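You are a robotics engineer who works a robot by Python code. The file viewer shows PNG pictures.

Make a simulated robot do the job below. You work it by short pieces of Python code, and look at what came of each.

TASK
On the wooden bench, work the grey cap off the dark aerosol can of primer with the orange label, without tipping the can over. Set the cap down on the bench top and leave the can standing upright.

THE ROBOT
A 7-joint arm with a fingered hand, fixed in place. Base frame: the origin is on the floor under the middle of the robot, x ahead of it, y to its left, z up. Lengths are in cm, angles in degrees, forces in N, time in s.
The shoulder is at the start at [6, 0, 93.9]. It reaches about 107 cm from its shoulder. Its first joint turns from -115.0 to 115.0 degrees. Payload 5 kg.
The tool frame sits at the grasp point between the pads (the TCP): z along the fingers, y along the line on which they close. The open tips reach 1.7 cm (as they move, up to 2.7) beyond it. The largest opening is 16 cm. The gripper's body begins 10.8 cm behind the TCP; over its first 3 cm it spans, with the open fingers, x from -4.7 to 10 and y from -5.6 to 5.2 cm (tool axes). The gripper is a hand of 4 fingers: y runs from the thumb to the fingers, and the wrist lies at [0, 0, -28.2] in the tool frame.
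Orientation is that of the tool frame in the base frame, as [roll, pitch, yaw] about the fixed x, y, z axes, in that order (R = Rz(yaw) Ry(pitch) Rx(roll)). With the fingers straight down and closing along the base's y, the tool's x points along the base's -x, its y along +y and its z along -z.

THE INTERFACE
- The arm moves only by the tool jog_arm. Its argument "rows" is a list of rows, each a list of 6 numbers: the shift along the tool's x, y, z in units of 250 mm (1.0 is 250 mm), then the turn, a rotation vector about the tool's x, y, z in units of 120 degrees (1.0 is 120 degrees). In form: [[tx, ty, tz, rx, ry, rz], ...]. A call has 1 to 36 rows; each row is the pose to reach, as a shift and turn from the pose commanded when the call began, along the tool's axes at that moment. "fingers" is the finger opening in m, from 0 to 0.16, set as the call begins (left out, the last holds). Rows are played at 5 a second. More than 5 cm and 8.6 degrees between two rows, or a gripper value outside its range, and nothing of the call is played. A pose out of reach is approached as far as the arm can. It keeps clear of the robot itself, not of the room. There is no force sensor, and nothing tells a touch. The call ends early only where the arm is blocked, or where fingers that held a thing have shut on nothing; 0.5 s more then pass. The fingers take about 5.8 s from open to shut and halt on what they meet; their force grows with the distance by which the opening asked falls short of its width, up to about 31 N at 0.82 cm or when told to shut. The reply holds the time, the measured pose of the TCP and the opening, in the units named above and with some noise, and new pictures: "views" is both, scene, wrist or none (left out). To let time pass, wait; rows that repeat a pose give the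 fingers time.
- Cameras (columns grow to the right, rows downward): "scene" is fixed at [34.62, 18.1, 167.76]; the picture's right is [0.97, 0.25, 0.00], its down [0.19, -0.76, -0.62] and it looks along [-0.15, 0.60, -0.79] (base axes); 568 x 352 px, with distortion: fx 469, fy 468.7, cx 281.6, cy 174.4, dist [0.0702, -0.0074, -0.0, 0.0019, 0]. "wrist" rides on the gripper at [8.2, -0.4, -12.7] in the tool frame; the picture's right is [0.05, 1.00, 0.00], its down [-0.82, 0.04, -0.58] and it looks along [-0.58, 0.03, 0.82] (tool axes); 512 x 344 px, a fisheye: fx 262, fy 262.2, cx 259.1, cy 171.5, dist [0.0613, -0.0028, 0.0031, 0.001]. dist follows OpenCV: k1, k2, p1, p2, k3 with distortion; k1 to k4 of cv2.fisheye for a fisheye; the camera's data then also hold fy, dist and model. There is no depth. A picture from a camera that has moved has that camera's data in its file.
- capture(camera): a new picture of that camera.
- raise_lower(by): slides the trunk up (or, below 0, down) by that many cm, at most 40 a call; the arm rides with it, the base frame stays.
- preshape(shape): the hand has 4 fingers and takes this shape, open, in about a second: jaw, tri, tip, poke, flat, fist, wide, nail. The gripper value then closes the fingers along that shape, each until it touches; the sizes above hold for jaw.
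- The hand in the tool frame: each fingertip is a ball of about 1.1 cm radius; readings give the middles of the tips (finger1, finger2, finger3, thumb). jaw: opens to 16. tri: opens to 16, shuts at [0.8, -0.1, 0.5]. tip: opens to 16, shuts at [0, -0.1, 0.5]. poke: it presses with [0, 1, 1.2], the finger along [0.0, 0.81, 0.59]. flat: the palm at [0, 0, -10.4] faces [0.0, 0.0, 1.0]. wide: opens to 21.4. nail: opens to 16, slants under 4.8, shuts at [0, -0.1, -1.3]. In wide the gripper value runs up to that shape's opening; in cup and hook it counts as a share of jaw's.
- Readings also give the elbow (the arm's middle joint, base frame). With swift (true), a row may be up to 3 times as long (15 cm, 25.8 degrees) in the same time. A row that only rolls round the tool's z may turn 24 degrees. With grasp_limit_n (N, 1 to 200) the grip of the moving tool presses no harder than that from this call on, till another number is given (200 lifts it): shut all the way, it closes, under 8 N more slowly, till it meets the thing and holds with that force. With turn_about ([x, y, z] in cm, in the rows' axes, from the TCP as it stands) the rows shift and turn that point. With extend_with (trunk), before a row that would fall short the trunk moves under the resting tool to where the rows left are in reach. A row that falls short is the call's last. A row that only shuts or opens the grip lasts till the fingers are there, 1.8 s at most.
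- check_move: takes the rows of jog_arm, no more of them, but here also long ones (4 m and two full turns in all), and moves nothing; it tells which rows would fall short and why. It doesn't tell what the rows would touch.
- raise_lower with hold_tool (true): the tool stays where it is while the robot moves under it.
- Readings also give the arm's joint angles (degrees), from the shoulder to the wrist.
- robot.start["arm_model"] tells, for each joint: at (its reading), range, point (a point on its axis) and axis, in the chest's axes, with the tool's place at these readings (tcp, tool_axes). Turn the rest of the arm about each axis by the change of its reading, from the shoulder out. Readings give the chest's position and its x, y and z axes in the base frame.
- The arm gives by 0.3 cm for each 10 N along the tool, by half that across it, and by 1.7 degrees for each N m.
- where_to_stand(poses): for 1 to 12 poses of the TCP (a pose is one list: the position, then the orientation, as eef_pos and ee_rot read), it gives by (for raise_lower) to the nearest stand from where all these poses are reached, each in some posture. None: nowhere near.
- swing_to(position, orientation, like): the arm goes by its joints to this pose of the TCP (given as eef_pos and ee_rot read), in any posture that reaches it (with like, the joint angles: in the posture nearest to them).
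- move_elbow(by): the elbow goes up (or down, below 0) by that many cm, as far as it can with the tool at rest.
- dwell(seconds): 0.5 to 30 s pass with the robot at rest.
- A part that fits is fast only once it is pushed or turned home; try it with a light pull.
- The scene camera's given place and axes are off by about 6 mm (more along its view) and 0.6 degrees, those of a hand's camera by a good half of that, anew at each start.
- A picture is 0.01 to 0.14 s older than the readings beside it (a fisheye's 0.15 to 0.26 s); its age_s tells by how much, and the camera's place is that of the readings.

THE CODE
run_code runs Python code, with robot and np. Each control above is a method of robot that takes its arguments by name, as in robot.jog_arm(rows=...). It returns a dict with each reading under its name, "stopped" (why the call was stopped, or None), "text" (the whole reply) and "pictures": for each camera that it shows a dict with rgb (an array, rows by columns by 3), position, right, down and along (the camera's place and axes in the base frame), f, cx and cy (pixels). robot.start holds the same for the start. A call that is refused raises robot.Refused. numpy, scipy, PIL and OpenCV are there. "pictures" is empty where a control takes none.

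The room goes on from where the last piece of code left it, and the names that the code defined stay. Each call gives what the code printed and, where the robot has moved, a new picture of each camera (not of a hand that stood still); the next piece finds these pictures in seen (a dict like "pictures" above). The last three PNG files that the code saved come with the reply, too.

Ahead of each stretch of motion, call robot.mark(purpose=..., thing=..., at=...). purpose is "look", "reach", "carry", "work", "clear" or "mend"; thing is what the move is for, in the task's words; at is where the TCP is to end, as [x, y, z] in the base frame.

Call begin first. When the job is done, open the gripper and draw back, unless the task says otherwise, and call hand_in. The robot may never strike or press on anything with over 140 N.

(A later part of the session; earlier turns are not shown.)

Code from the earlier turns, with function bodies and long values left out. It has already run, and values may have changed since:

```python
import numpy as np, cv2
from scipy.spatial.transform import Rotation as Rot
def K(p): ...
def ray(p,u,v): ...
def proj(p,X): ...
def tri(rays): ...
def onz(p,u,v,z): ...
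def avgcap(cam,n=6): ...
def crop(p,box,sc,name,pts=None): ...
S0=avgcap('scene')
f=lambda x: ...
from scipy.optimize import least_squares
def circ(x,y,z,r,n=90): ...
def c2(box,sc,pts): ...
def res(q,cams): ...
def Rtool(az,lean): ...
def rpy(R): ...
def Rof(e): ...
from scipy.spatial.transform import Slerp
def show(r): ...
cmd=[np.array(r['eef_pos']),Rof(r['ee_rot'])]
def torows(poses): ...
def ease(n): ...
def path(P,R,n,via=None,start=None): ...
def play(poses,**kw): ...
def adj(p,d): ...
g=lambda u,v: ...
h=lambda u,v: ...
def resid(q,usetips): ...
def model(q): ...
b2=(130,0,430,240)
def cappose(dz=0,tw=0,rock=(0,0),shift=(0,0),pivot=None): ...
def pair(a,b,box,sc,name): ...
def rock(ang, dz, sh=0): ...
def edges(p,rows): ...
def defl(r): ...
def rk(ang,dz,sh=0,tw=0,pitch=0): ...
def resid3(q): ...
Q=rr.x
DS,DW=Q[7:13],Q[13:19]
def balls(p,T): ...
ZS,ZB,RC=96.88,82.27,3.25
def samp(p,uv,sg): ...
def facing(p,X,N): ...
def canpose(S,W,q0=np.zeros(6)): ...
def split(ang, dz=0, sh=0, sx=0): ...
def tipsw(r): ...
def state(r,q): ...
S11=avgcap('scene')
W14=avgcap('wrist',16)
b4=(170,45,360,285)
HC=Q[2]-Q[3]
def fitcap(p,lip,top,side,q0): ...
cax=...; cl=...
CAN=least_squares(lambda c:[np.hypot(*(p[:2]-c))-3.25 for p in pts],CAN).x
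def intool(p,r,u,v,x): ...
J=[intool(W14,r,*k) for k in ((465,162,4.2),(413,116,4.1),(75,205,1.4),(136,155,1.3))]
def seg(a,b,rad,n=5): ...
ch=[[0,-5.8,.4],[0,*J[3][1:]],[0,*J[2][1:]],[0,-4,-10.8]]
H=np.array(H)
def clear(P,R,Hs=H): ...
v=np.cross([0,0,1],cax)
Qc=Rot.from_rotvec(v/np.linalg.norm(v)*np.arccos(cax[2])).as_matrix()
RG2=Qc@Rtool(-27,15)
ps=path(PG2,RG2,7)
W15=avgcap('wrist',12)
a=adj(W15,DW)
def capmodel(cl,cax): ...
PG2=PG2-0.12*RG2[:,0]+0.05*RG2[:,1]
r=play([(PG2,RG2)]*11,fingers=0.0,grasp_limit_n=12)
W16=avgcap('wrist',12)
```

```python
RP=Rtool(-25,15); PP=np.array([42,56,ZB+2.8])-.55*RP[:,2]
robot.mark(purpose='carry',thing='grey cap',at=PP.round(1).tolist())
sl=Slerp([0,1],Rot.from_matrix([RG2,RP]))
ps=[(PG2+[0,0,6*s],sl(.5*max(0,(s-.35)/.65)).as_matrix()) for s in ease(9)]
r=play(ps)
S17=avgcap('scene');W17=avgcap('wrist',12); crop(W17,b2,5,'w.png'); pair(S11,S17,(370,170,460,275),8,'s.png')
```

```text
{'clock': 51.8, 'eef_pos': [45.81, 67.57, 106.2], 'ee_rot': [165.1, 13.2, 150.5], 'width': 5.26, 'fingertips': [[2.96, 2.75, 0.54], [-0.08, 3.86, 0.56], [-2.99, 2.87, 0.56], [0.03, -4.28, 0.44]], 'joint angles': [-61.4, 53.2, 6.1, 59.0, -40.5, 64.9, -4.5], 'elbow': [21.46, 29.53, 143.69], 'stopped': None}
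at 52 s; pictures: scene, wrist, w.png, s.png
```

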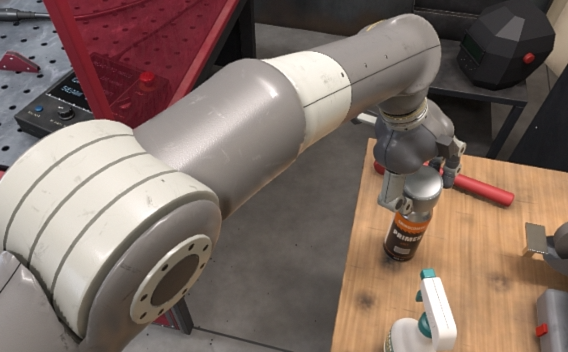

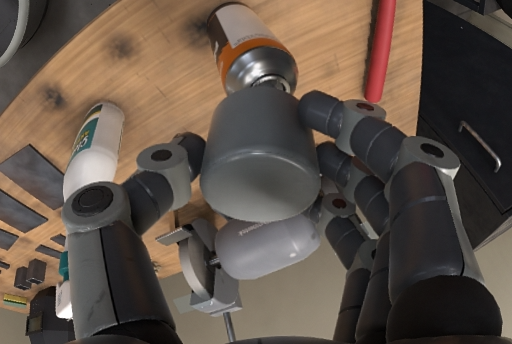

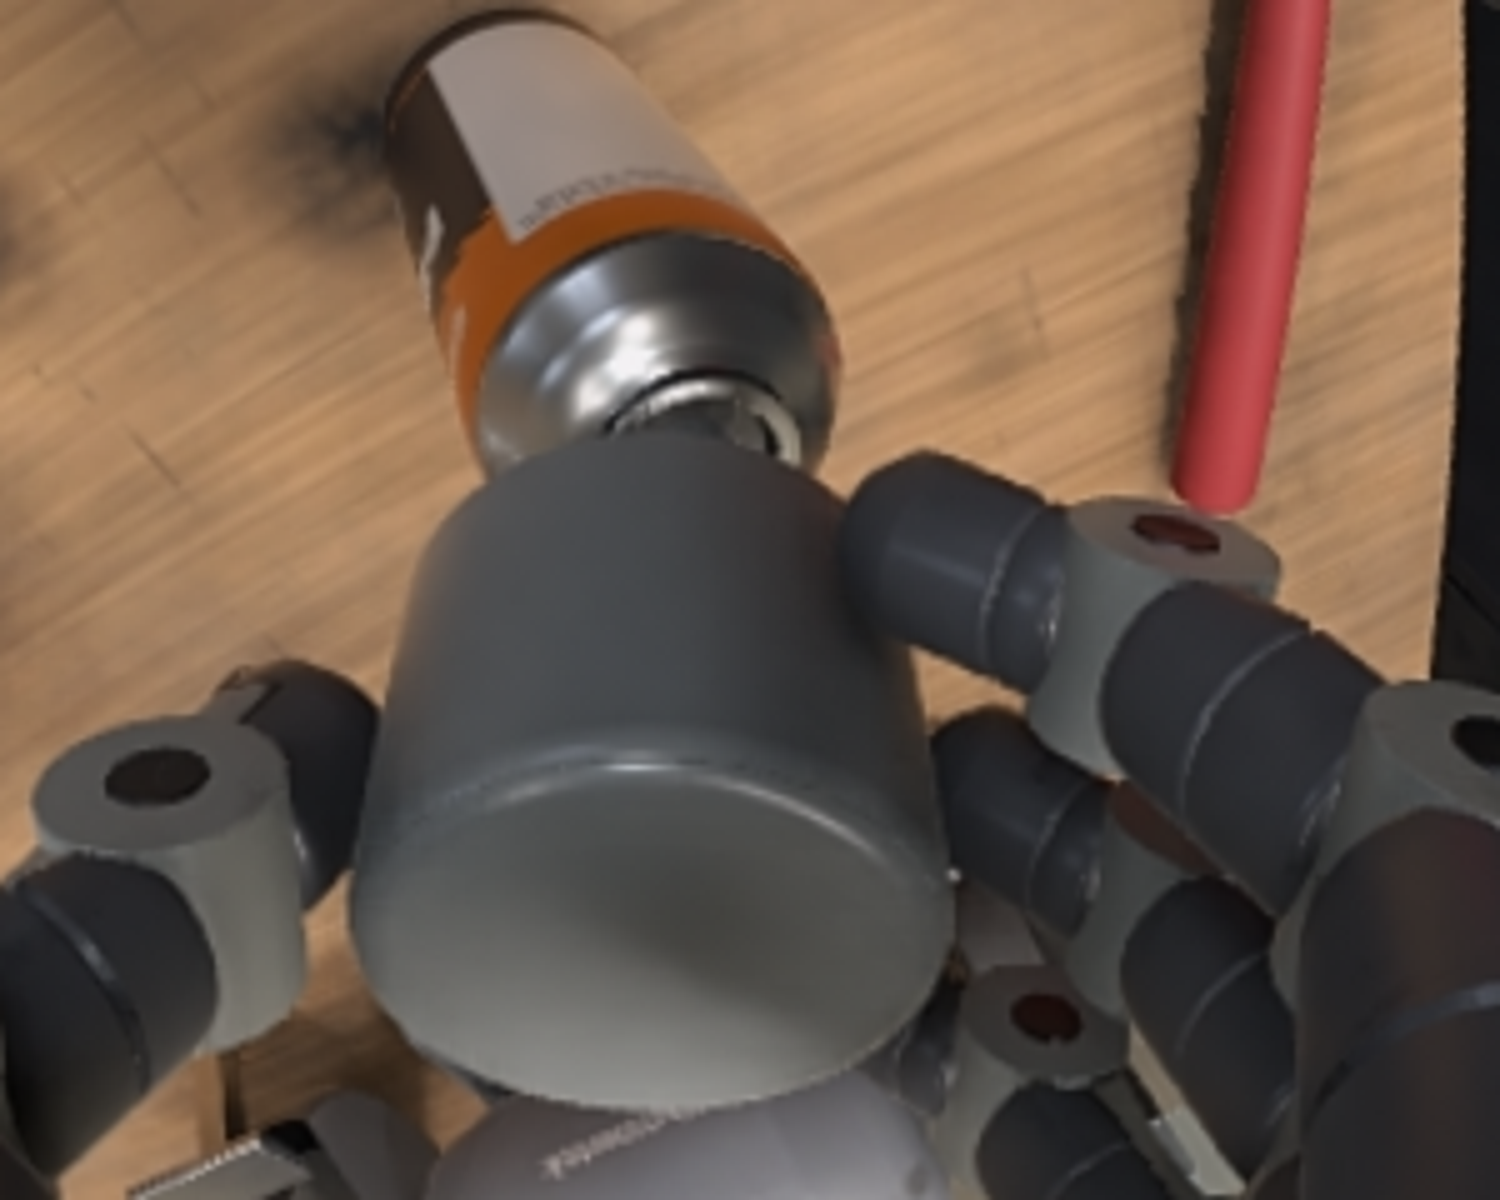

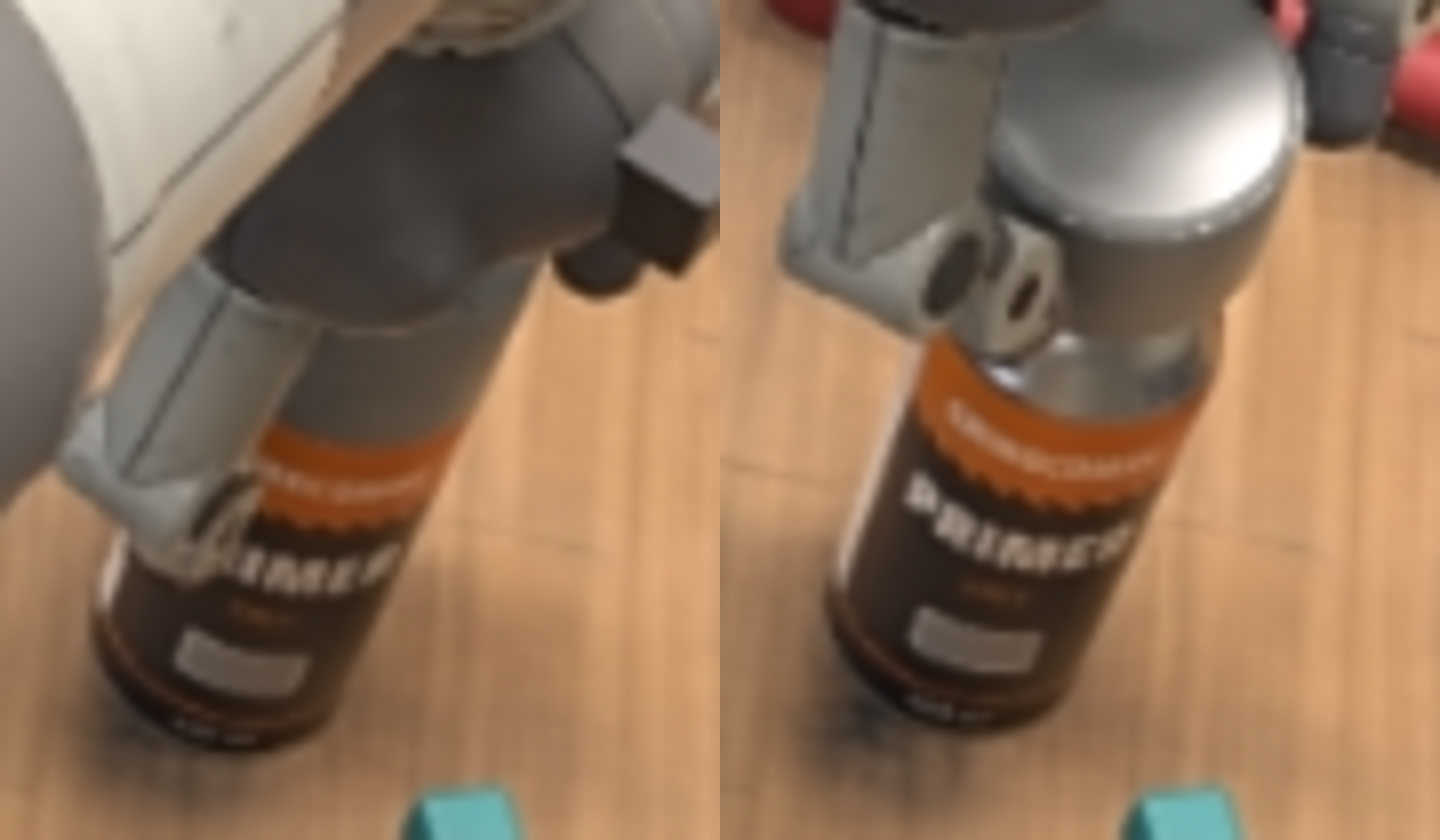

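```python
cl2,cax2=fitcap(W17,c2(b2,5,[(445,528),(490,484),(560,447),(650,431),(740,443),(800,470),(838,503)]),
 c2(b2,5,[(350,915),(375,990),(440,1055),(540,1095),(650,1108),(760,1098),(860,1060),(930,990),(953,915)]),
 c2(b2,5,[(400,635),(385,705),(920,690)]),[46,68,103,13,-5])
Rm=Rof(r['ee_rot']); ct=Rm.T@(cl2-r['eef_pos']); at=Rm.T@cax2; print(ct,at)
aw=RP@at; v=np.cross(aw,[0,0,1]); RP2=Rot.from_rotvec(v).as_matrix()@RP
PP=np.array([42,56,ZB])-RP2@ct; print(PP,rpy(RP2),np.degrees(v))
ps=path(PP+[0,0,.6],RP2,20,via=[[41.5,58,108],[40,55,107],[41.6,56,95]])
Hc=np.vstack([H,[np.r_[ct+1.0*at,3.4]],[np.r_[ct+4*at,3.4]]])
print(np.array([np.r_[p[0],clear(*p,Hc)] for p in ps]).round(1))
print(robot.check_move(rows=torows(ps))['text'])
```

```text
lip centre [ 46.31  68.1  102.98] axis [-0.127 -0.216  0.968] tilt 14.5 rms 0.033
[ 0.5639424  -0.13703032  3.24764176] [-0.21724892  0.00050385 -0.97611611]
[41.91662937 56.18824451 85.5626583 ] [179.97043417  12.54824925 154.99295892] [ 1.06231754  2.20983882 -0.        ]
[[ 45.6  67.3 106.3   0.2   8.3]
 [ 45.3  66.5 106.5   0.3   7.9]
 [ 44.8  65.4 106.6   0.7   7.4]
 [ 44.2  64.  106.8   1.6   6.7]
 [ 43.5  62.5 106.9   2.8   6.1]
 [ 42.8  61.  106.7   4.    5.6]
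 [ 42.3  59.7 106.3   4.8   5.3]
 [ 41.8  58.5 105.6   4.8   4.5]
 [ 41.5  57.6 104.4   4.5   4. ]
 [ 41.3  56.9 102.9   3.8   3.6]
 [ 41.2  56.4 101.    3.    3.3]
 [ 41.2  56.1  98.8   2.7   3.1]
 [ 41.3  56.   96.5   2.8   1.9]
 [ 41.5  56.   94.2   2.7   1.7]
 [ 41.6  56.   91.9   2.6   1.7]
 [ 41.7  56.1  90.    2.5   1.7]
 [ 41.8  56.1  88.4   2.4   1.8]
 [ 41.9  56.2  87.2   2.3   1.8]
 [ 41.9  56.2  86.4   2.3   1.8]
 [ 41.9  56.2  86.2   2.2   1.9]]
every row is in reach
fingertips at the last pose, as now bent (base frame): [[40.5, 59.9, 84.9], [43.7, 59.8, 85.5], [45.9, 57.6, 86.2], [40.2, 52.3, 85.7]]
at 52 s; pictures: scene, wrist
```

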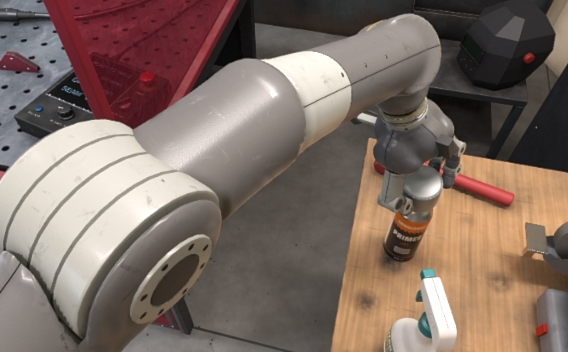

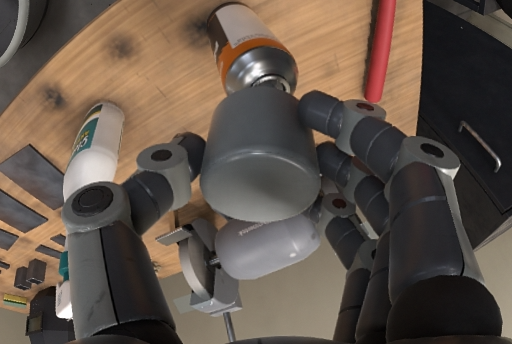

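```python
PP=PP+[0,0,-.1]
robot.mark(purpose='carry',thing='grey cap',at=PP.round(1).tolist())
ps=path(PP,RP2,22,via=[[41.5,58,108.5],[40,55,107],[41.5,56,94.5]])
r=play(ps); print(np.array(r['eef_pos'])-cmd[0])
S18=avgcap('scene');W18=avgcap('wrist',12); crop(W18,(0,0,512,344),3,'w.png'); crop(S18,(310,170,470,352),6,'s.png')
```

```text
{'clock': 56.5, 'eef_pos': [42.13, 56.31, 85.52], 'ee_rot': [179.6, 12.8, 155.1], 'width': 5.21, 'fingertips': [[3.1, 2.68, 0.69], [-0.08, 3.86, 0.56], [-3.07, 2.79, 0.64], [0.03, -4.28, 0.44]], 'joint angles': [-58.5, 62.2, 6.8, 74.0, -40.7, 53.6, 1.2], 'elbow': [24.29, 31.03, 138.42], 'stopped': None}
[0.21337063 0.12175549 0.0573417 ]
at 56 s; pictures: scene, wrist, w.png, s.png
```

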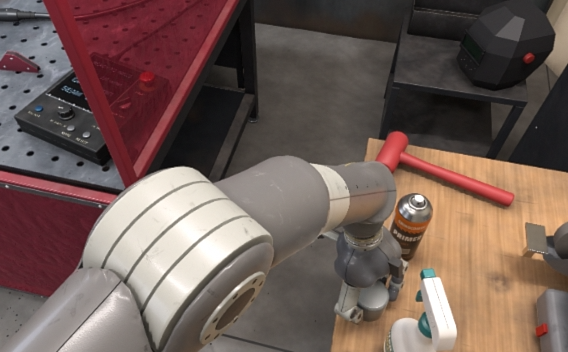

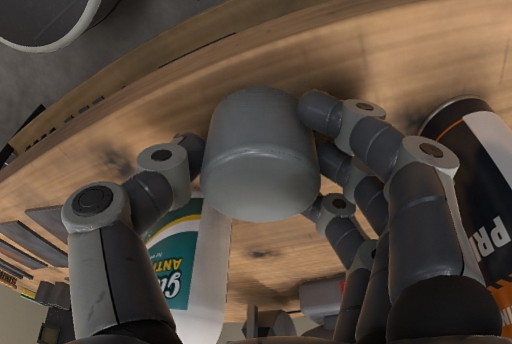

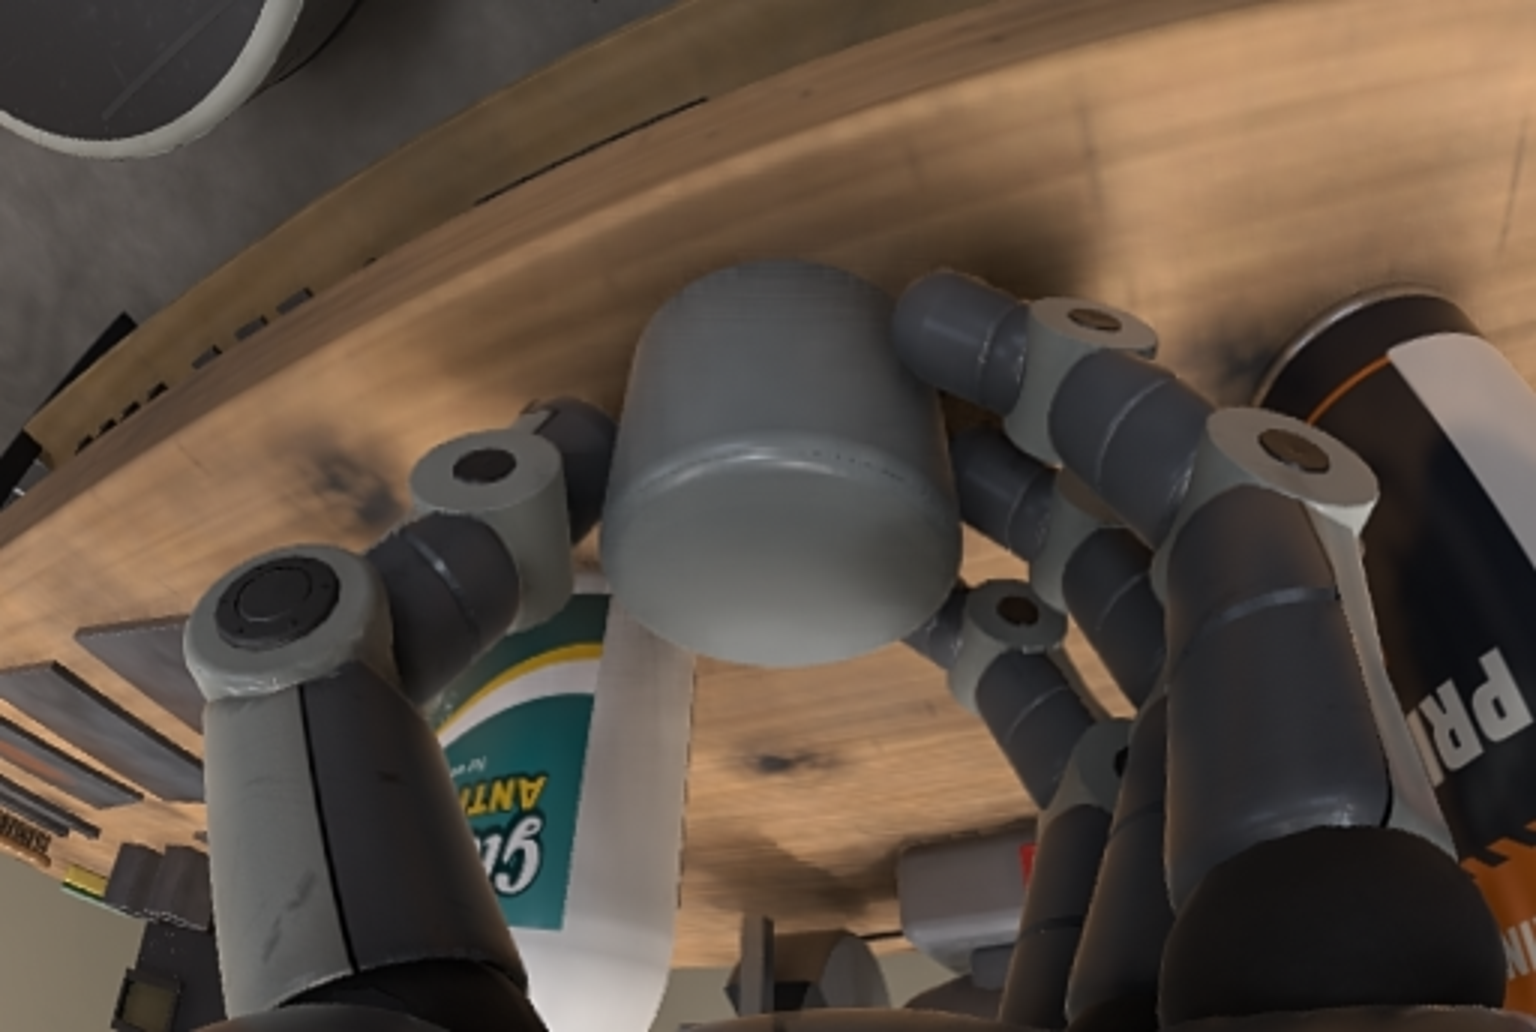

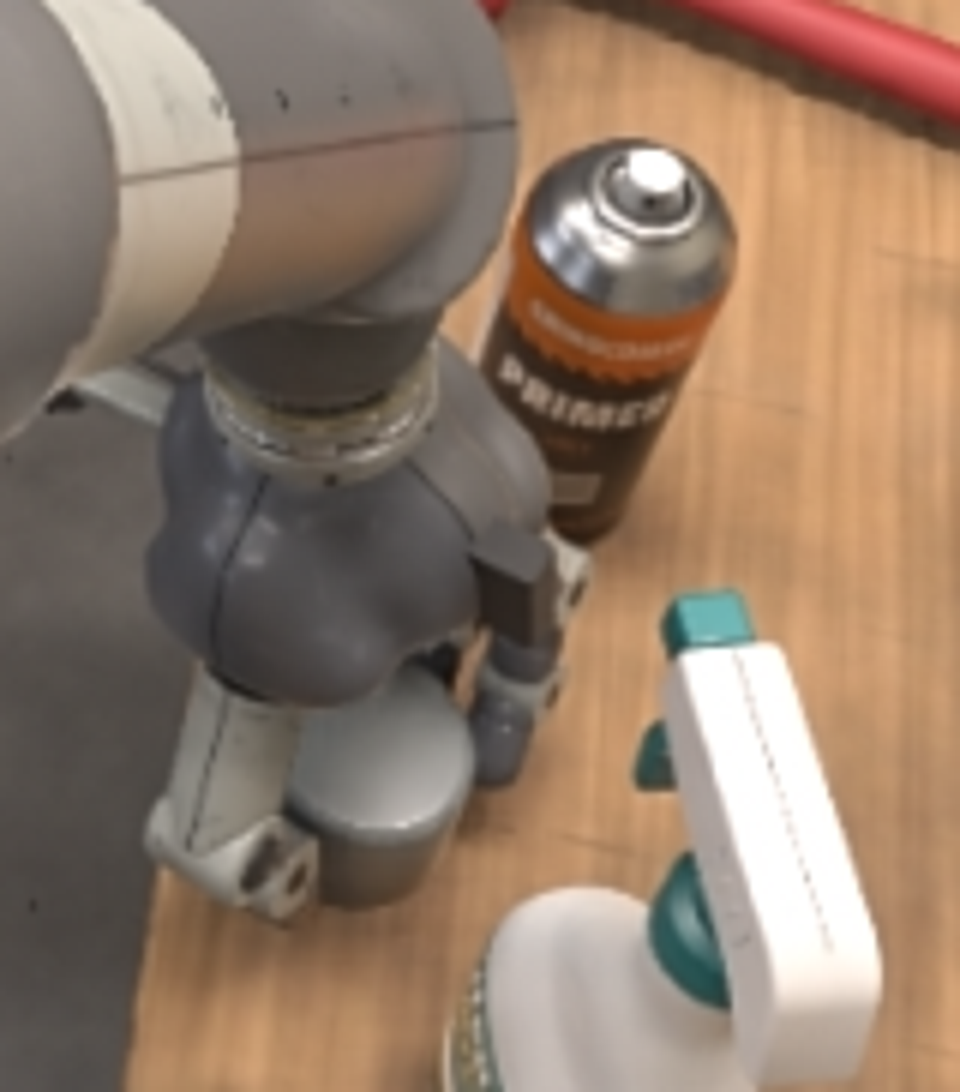

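```python
a=adj(W18,DW)
foot=[h(1256,388),h(1285,345),h(1325,312),h(1390,287),h(1440,294),h(1475,325)]
for w in (10,0):
    rr=least_squares(lambda q:[np.hypot(*(onz(a,u,v,q[2])[:2]-q[:2]))-3.22 for u,v in foot]+list(w*(q[:2]-CAN)),[*CAN,ZB]); print(rr.x)
print('label corner',tri([ray(a,*h(1387,351)),ray(adj(W17,DW),*c2(b2,5,[(428,65)])[0]),ray(adj(W14,DW),*c2(b4,6,[(137,148)])[0])]),Q[19:-2].reshape(-1,3)[8])
print('lip z',(np.array(r['eef_pos'])+Rof(r['ee_rot'])@ct), 'edge',onz(a,*h(700,182),ZB))
```

```text
[46.84727936 69.97180705 82.68540902]
[45.99428076 69.13504847 83.77803191]
label corner (array([43.33545772, 68.72617922, 84.98634934]), [np.float64(0.0654708945789839), np.float64(0.20817798887562874), np.float64(0.2677435855918365)]) [43.82527351 68.868719   84.25648894]
lip z [42.23584748 56.13479359 82.22726794] edge [37.14317404 56.44018906 82.27      ]
at 56 s; pictures: none, as the robot has not moved
```

```python
PE=np.array([28,56,108.])
ps=path(PE,RP2,12,via=[PP+[-.8,0,9],PP+[-3,0,15]])
print(np.array([np.r_[p[0],clear(*p)] for p in ps]).round(1))
robot.mark(purpose='clear',thing='grey cap',at=PE.tolist())
r=play([(PP,RP2)],fingers=0.085)
if r['width']>7.5 and not r['stopped']:
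    r=play(ps)
S19=avgcap('scene');W19=avgcap('wrist'); crop(W19,(0,0,512,344),3,'w.png'); pair(S0,S19,(320,120,568,352),3,'s.png')
```

```text
[[ 41.9  56.2  86.    2.3   1.9]
 [ 41.7  56.2  87.4   2.3   2. ]
 [ 41.4  56.2  89.5   2.4   2.1]
 [ 40.9  56.2  91.9   2.7   2.5]
 [ 40.   56.2  94.6   3.1   3.1]
 [ 38.8  56.2  97.3   3.6   4.3]
 [ 37.   56.1  99.9   4.4   6.8]
 [ 34.9  56.1 102.4   6.3   8.9]
 [ 32.5  56.1 104.6   8.8  10.5]
 [ 30.3  56.  106.3  11.2  12.2]
 [ 28.6  56.  107.6  13.   13.5]
 [ 28.   56.  108.   13.7  14. ]]
{'clock': 57.6, 'eef_pos': [42.07, 56.29, 85.32], 'ee_rot': [-180.0, 12.4, 155.2], 'width': 8.49, 'fingertips': [[3.02, 5.23, 0.58], [-0.03, 5.41, 0.54], [-3.03, 5.1, 0.69], [-0.02, -5.61, 0.4]], 'joint angles': [-58.2, 62.5, 7.0, 73.7, -40.5, 54.1, 0.5], 'elbow': [24.77, 31.06, 138.22], 'stopped': None}
{'clock': 60.4, 'eef_pos': [28.18, 56.12, 107.92], 'ee_rot': [-180.0, 12.4, 155.2], 'width': 8.55, 'fingertips': [[2.93, 5.25, 0.54], [-0.03, 5.41, 0.54], [-3.03, 5.31, 0.65], [-0.02, -5.61, 0.4]], 'joint angles': [-67.0, 35.7, 10.1, 86.9, -40.8, 72.5, 0.6], 'elbow': [15.5, 24.22, 152.97], 'stopped': None}
at 60 s; pictures: scene, wrist, w.png, s.png
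```

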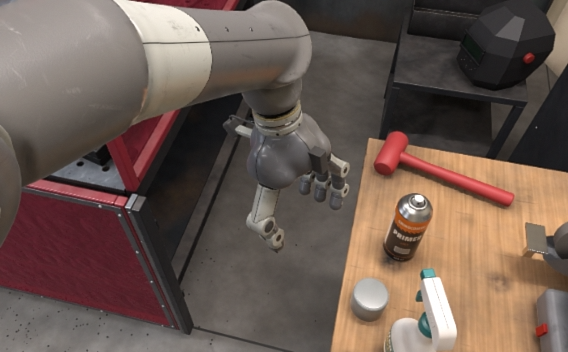

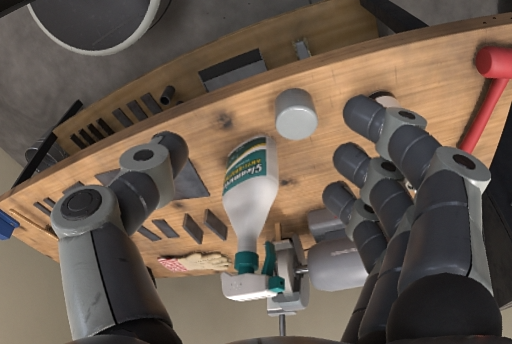

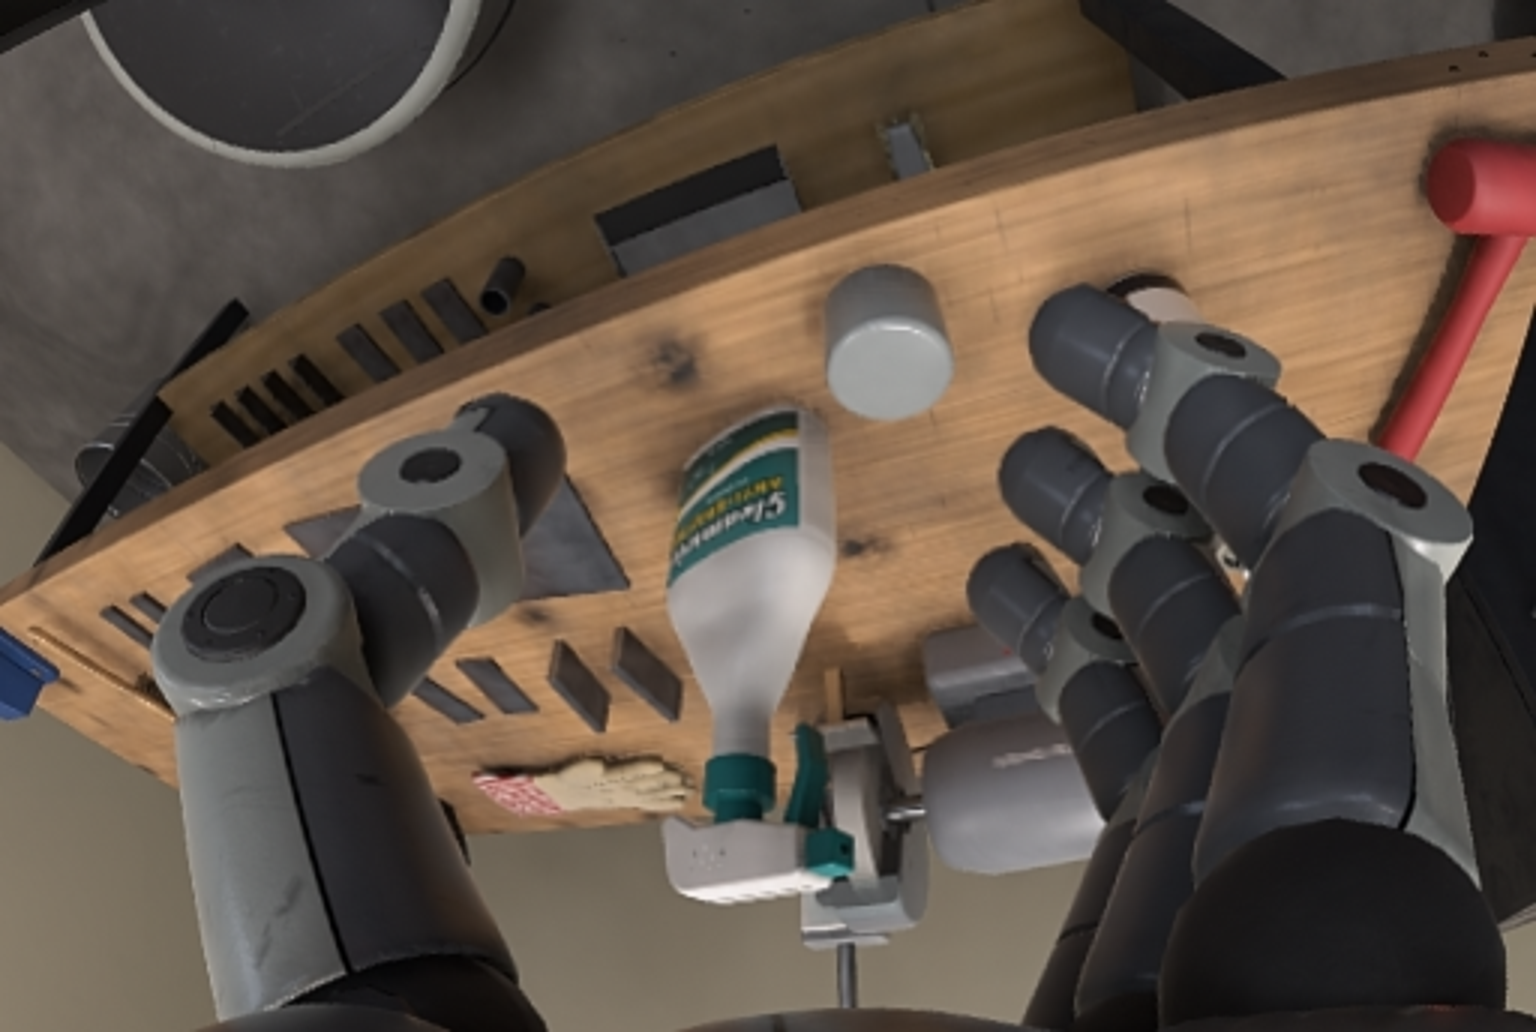

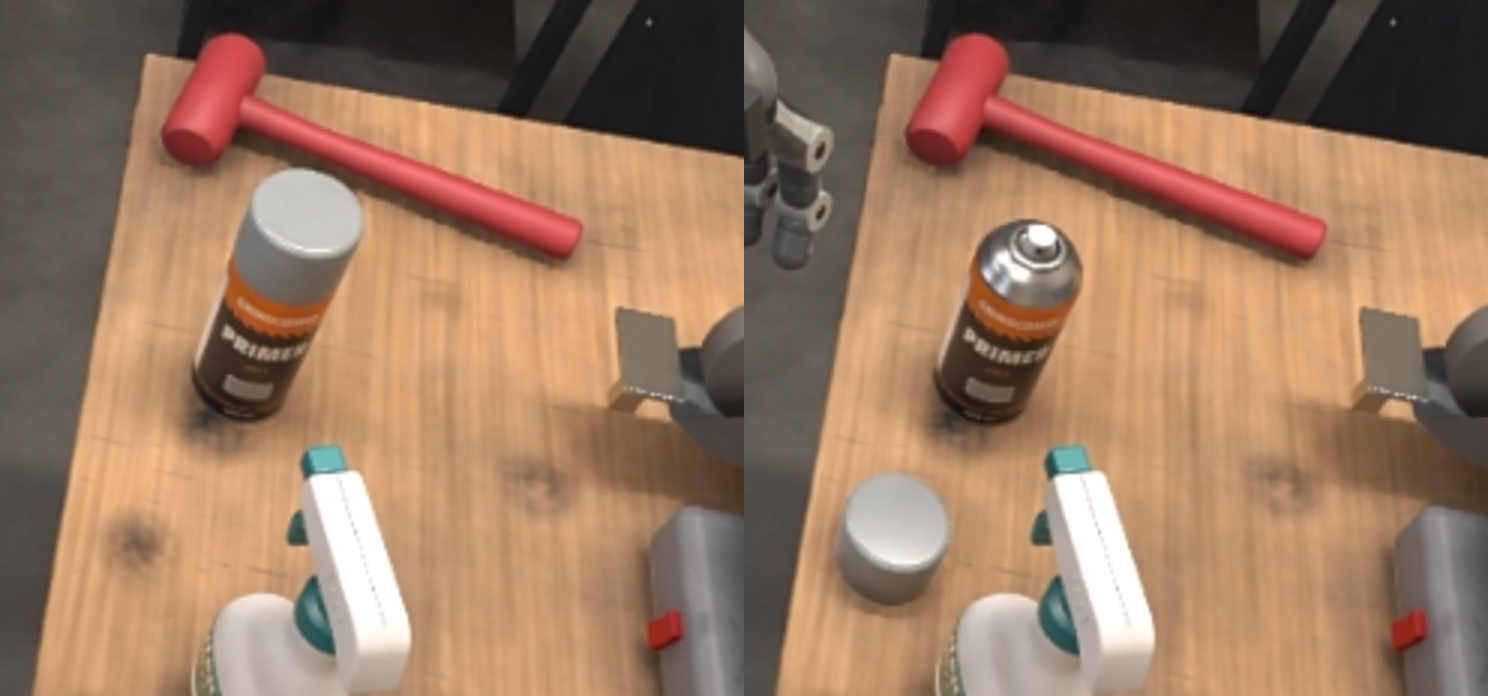

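Request:
hand_in()

```text
Handed in.
```

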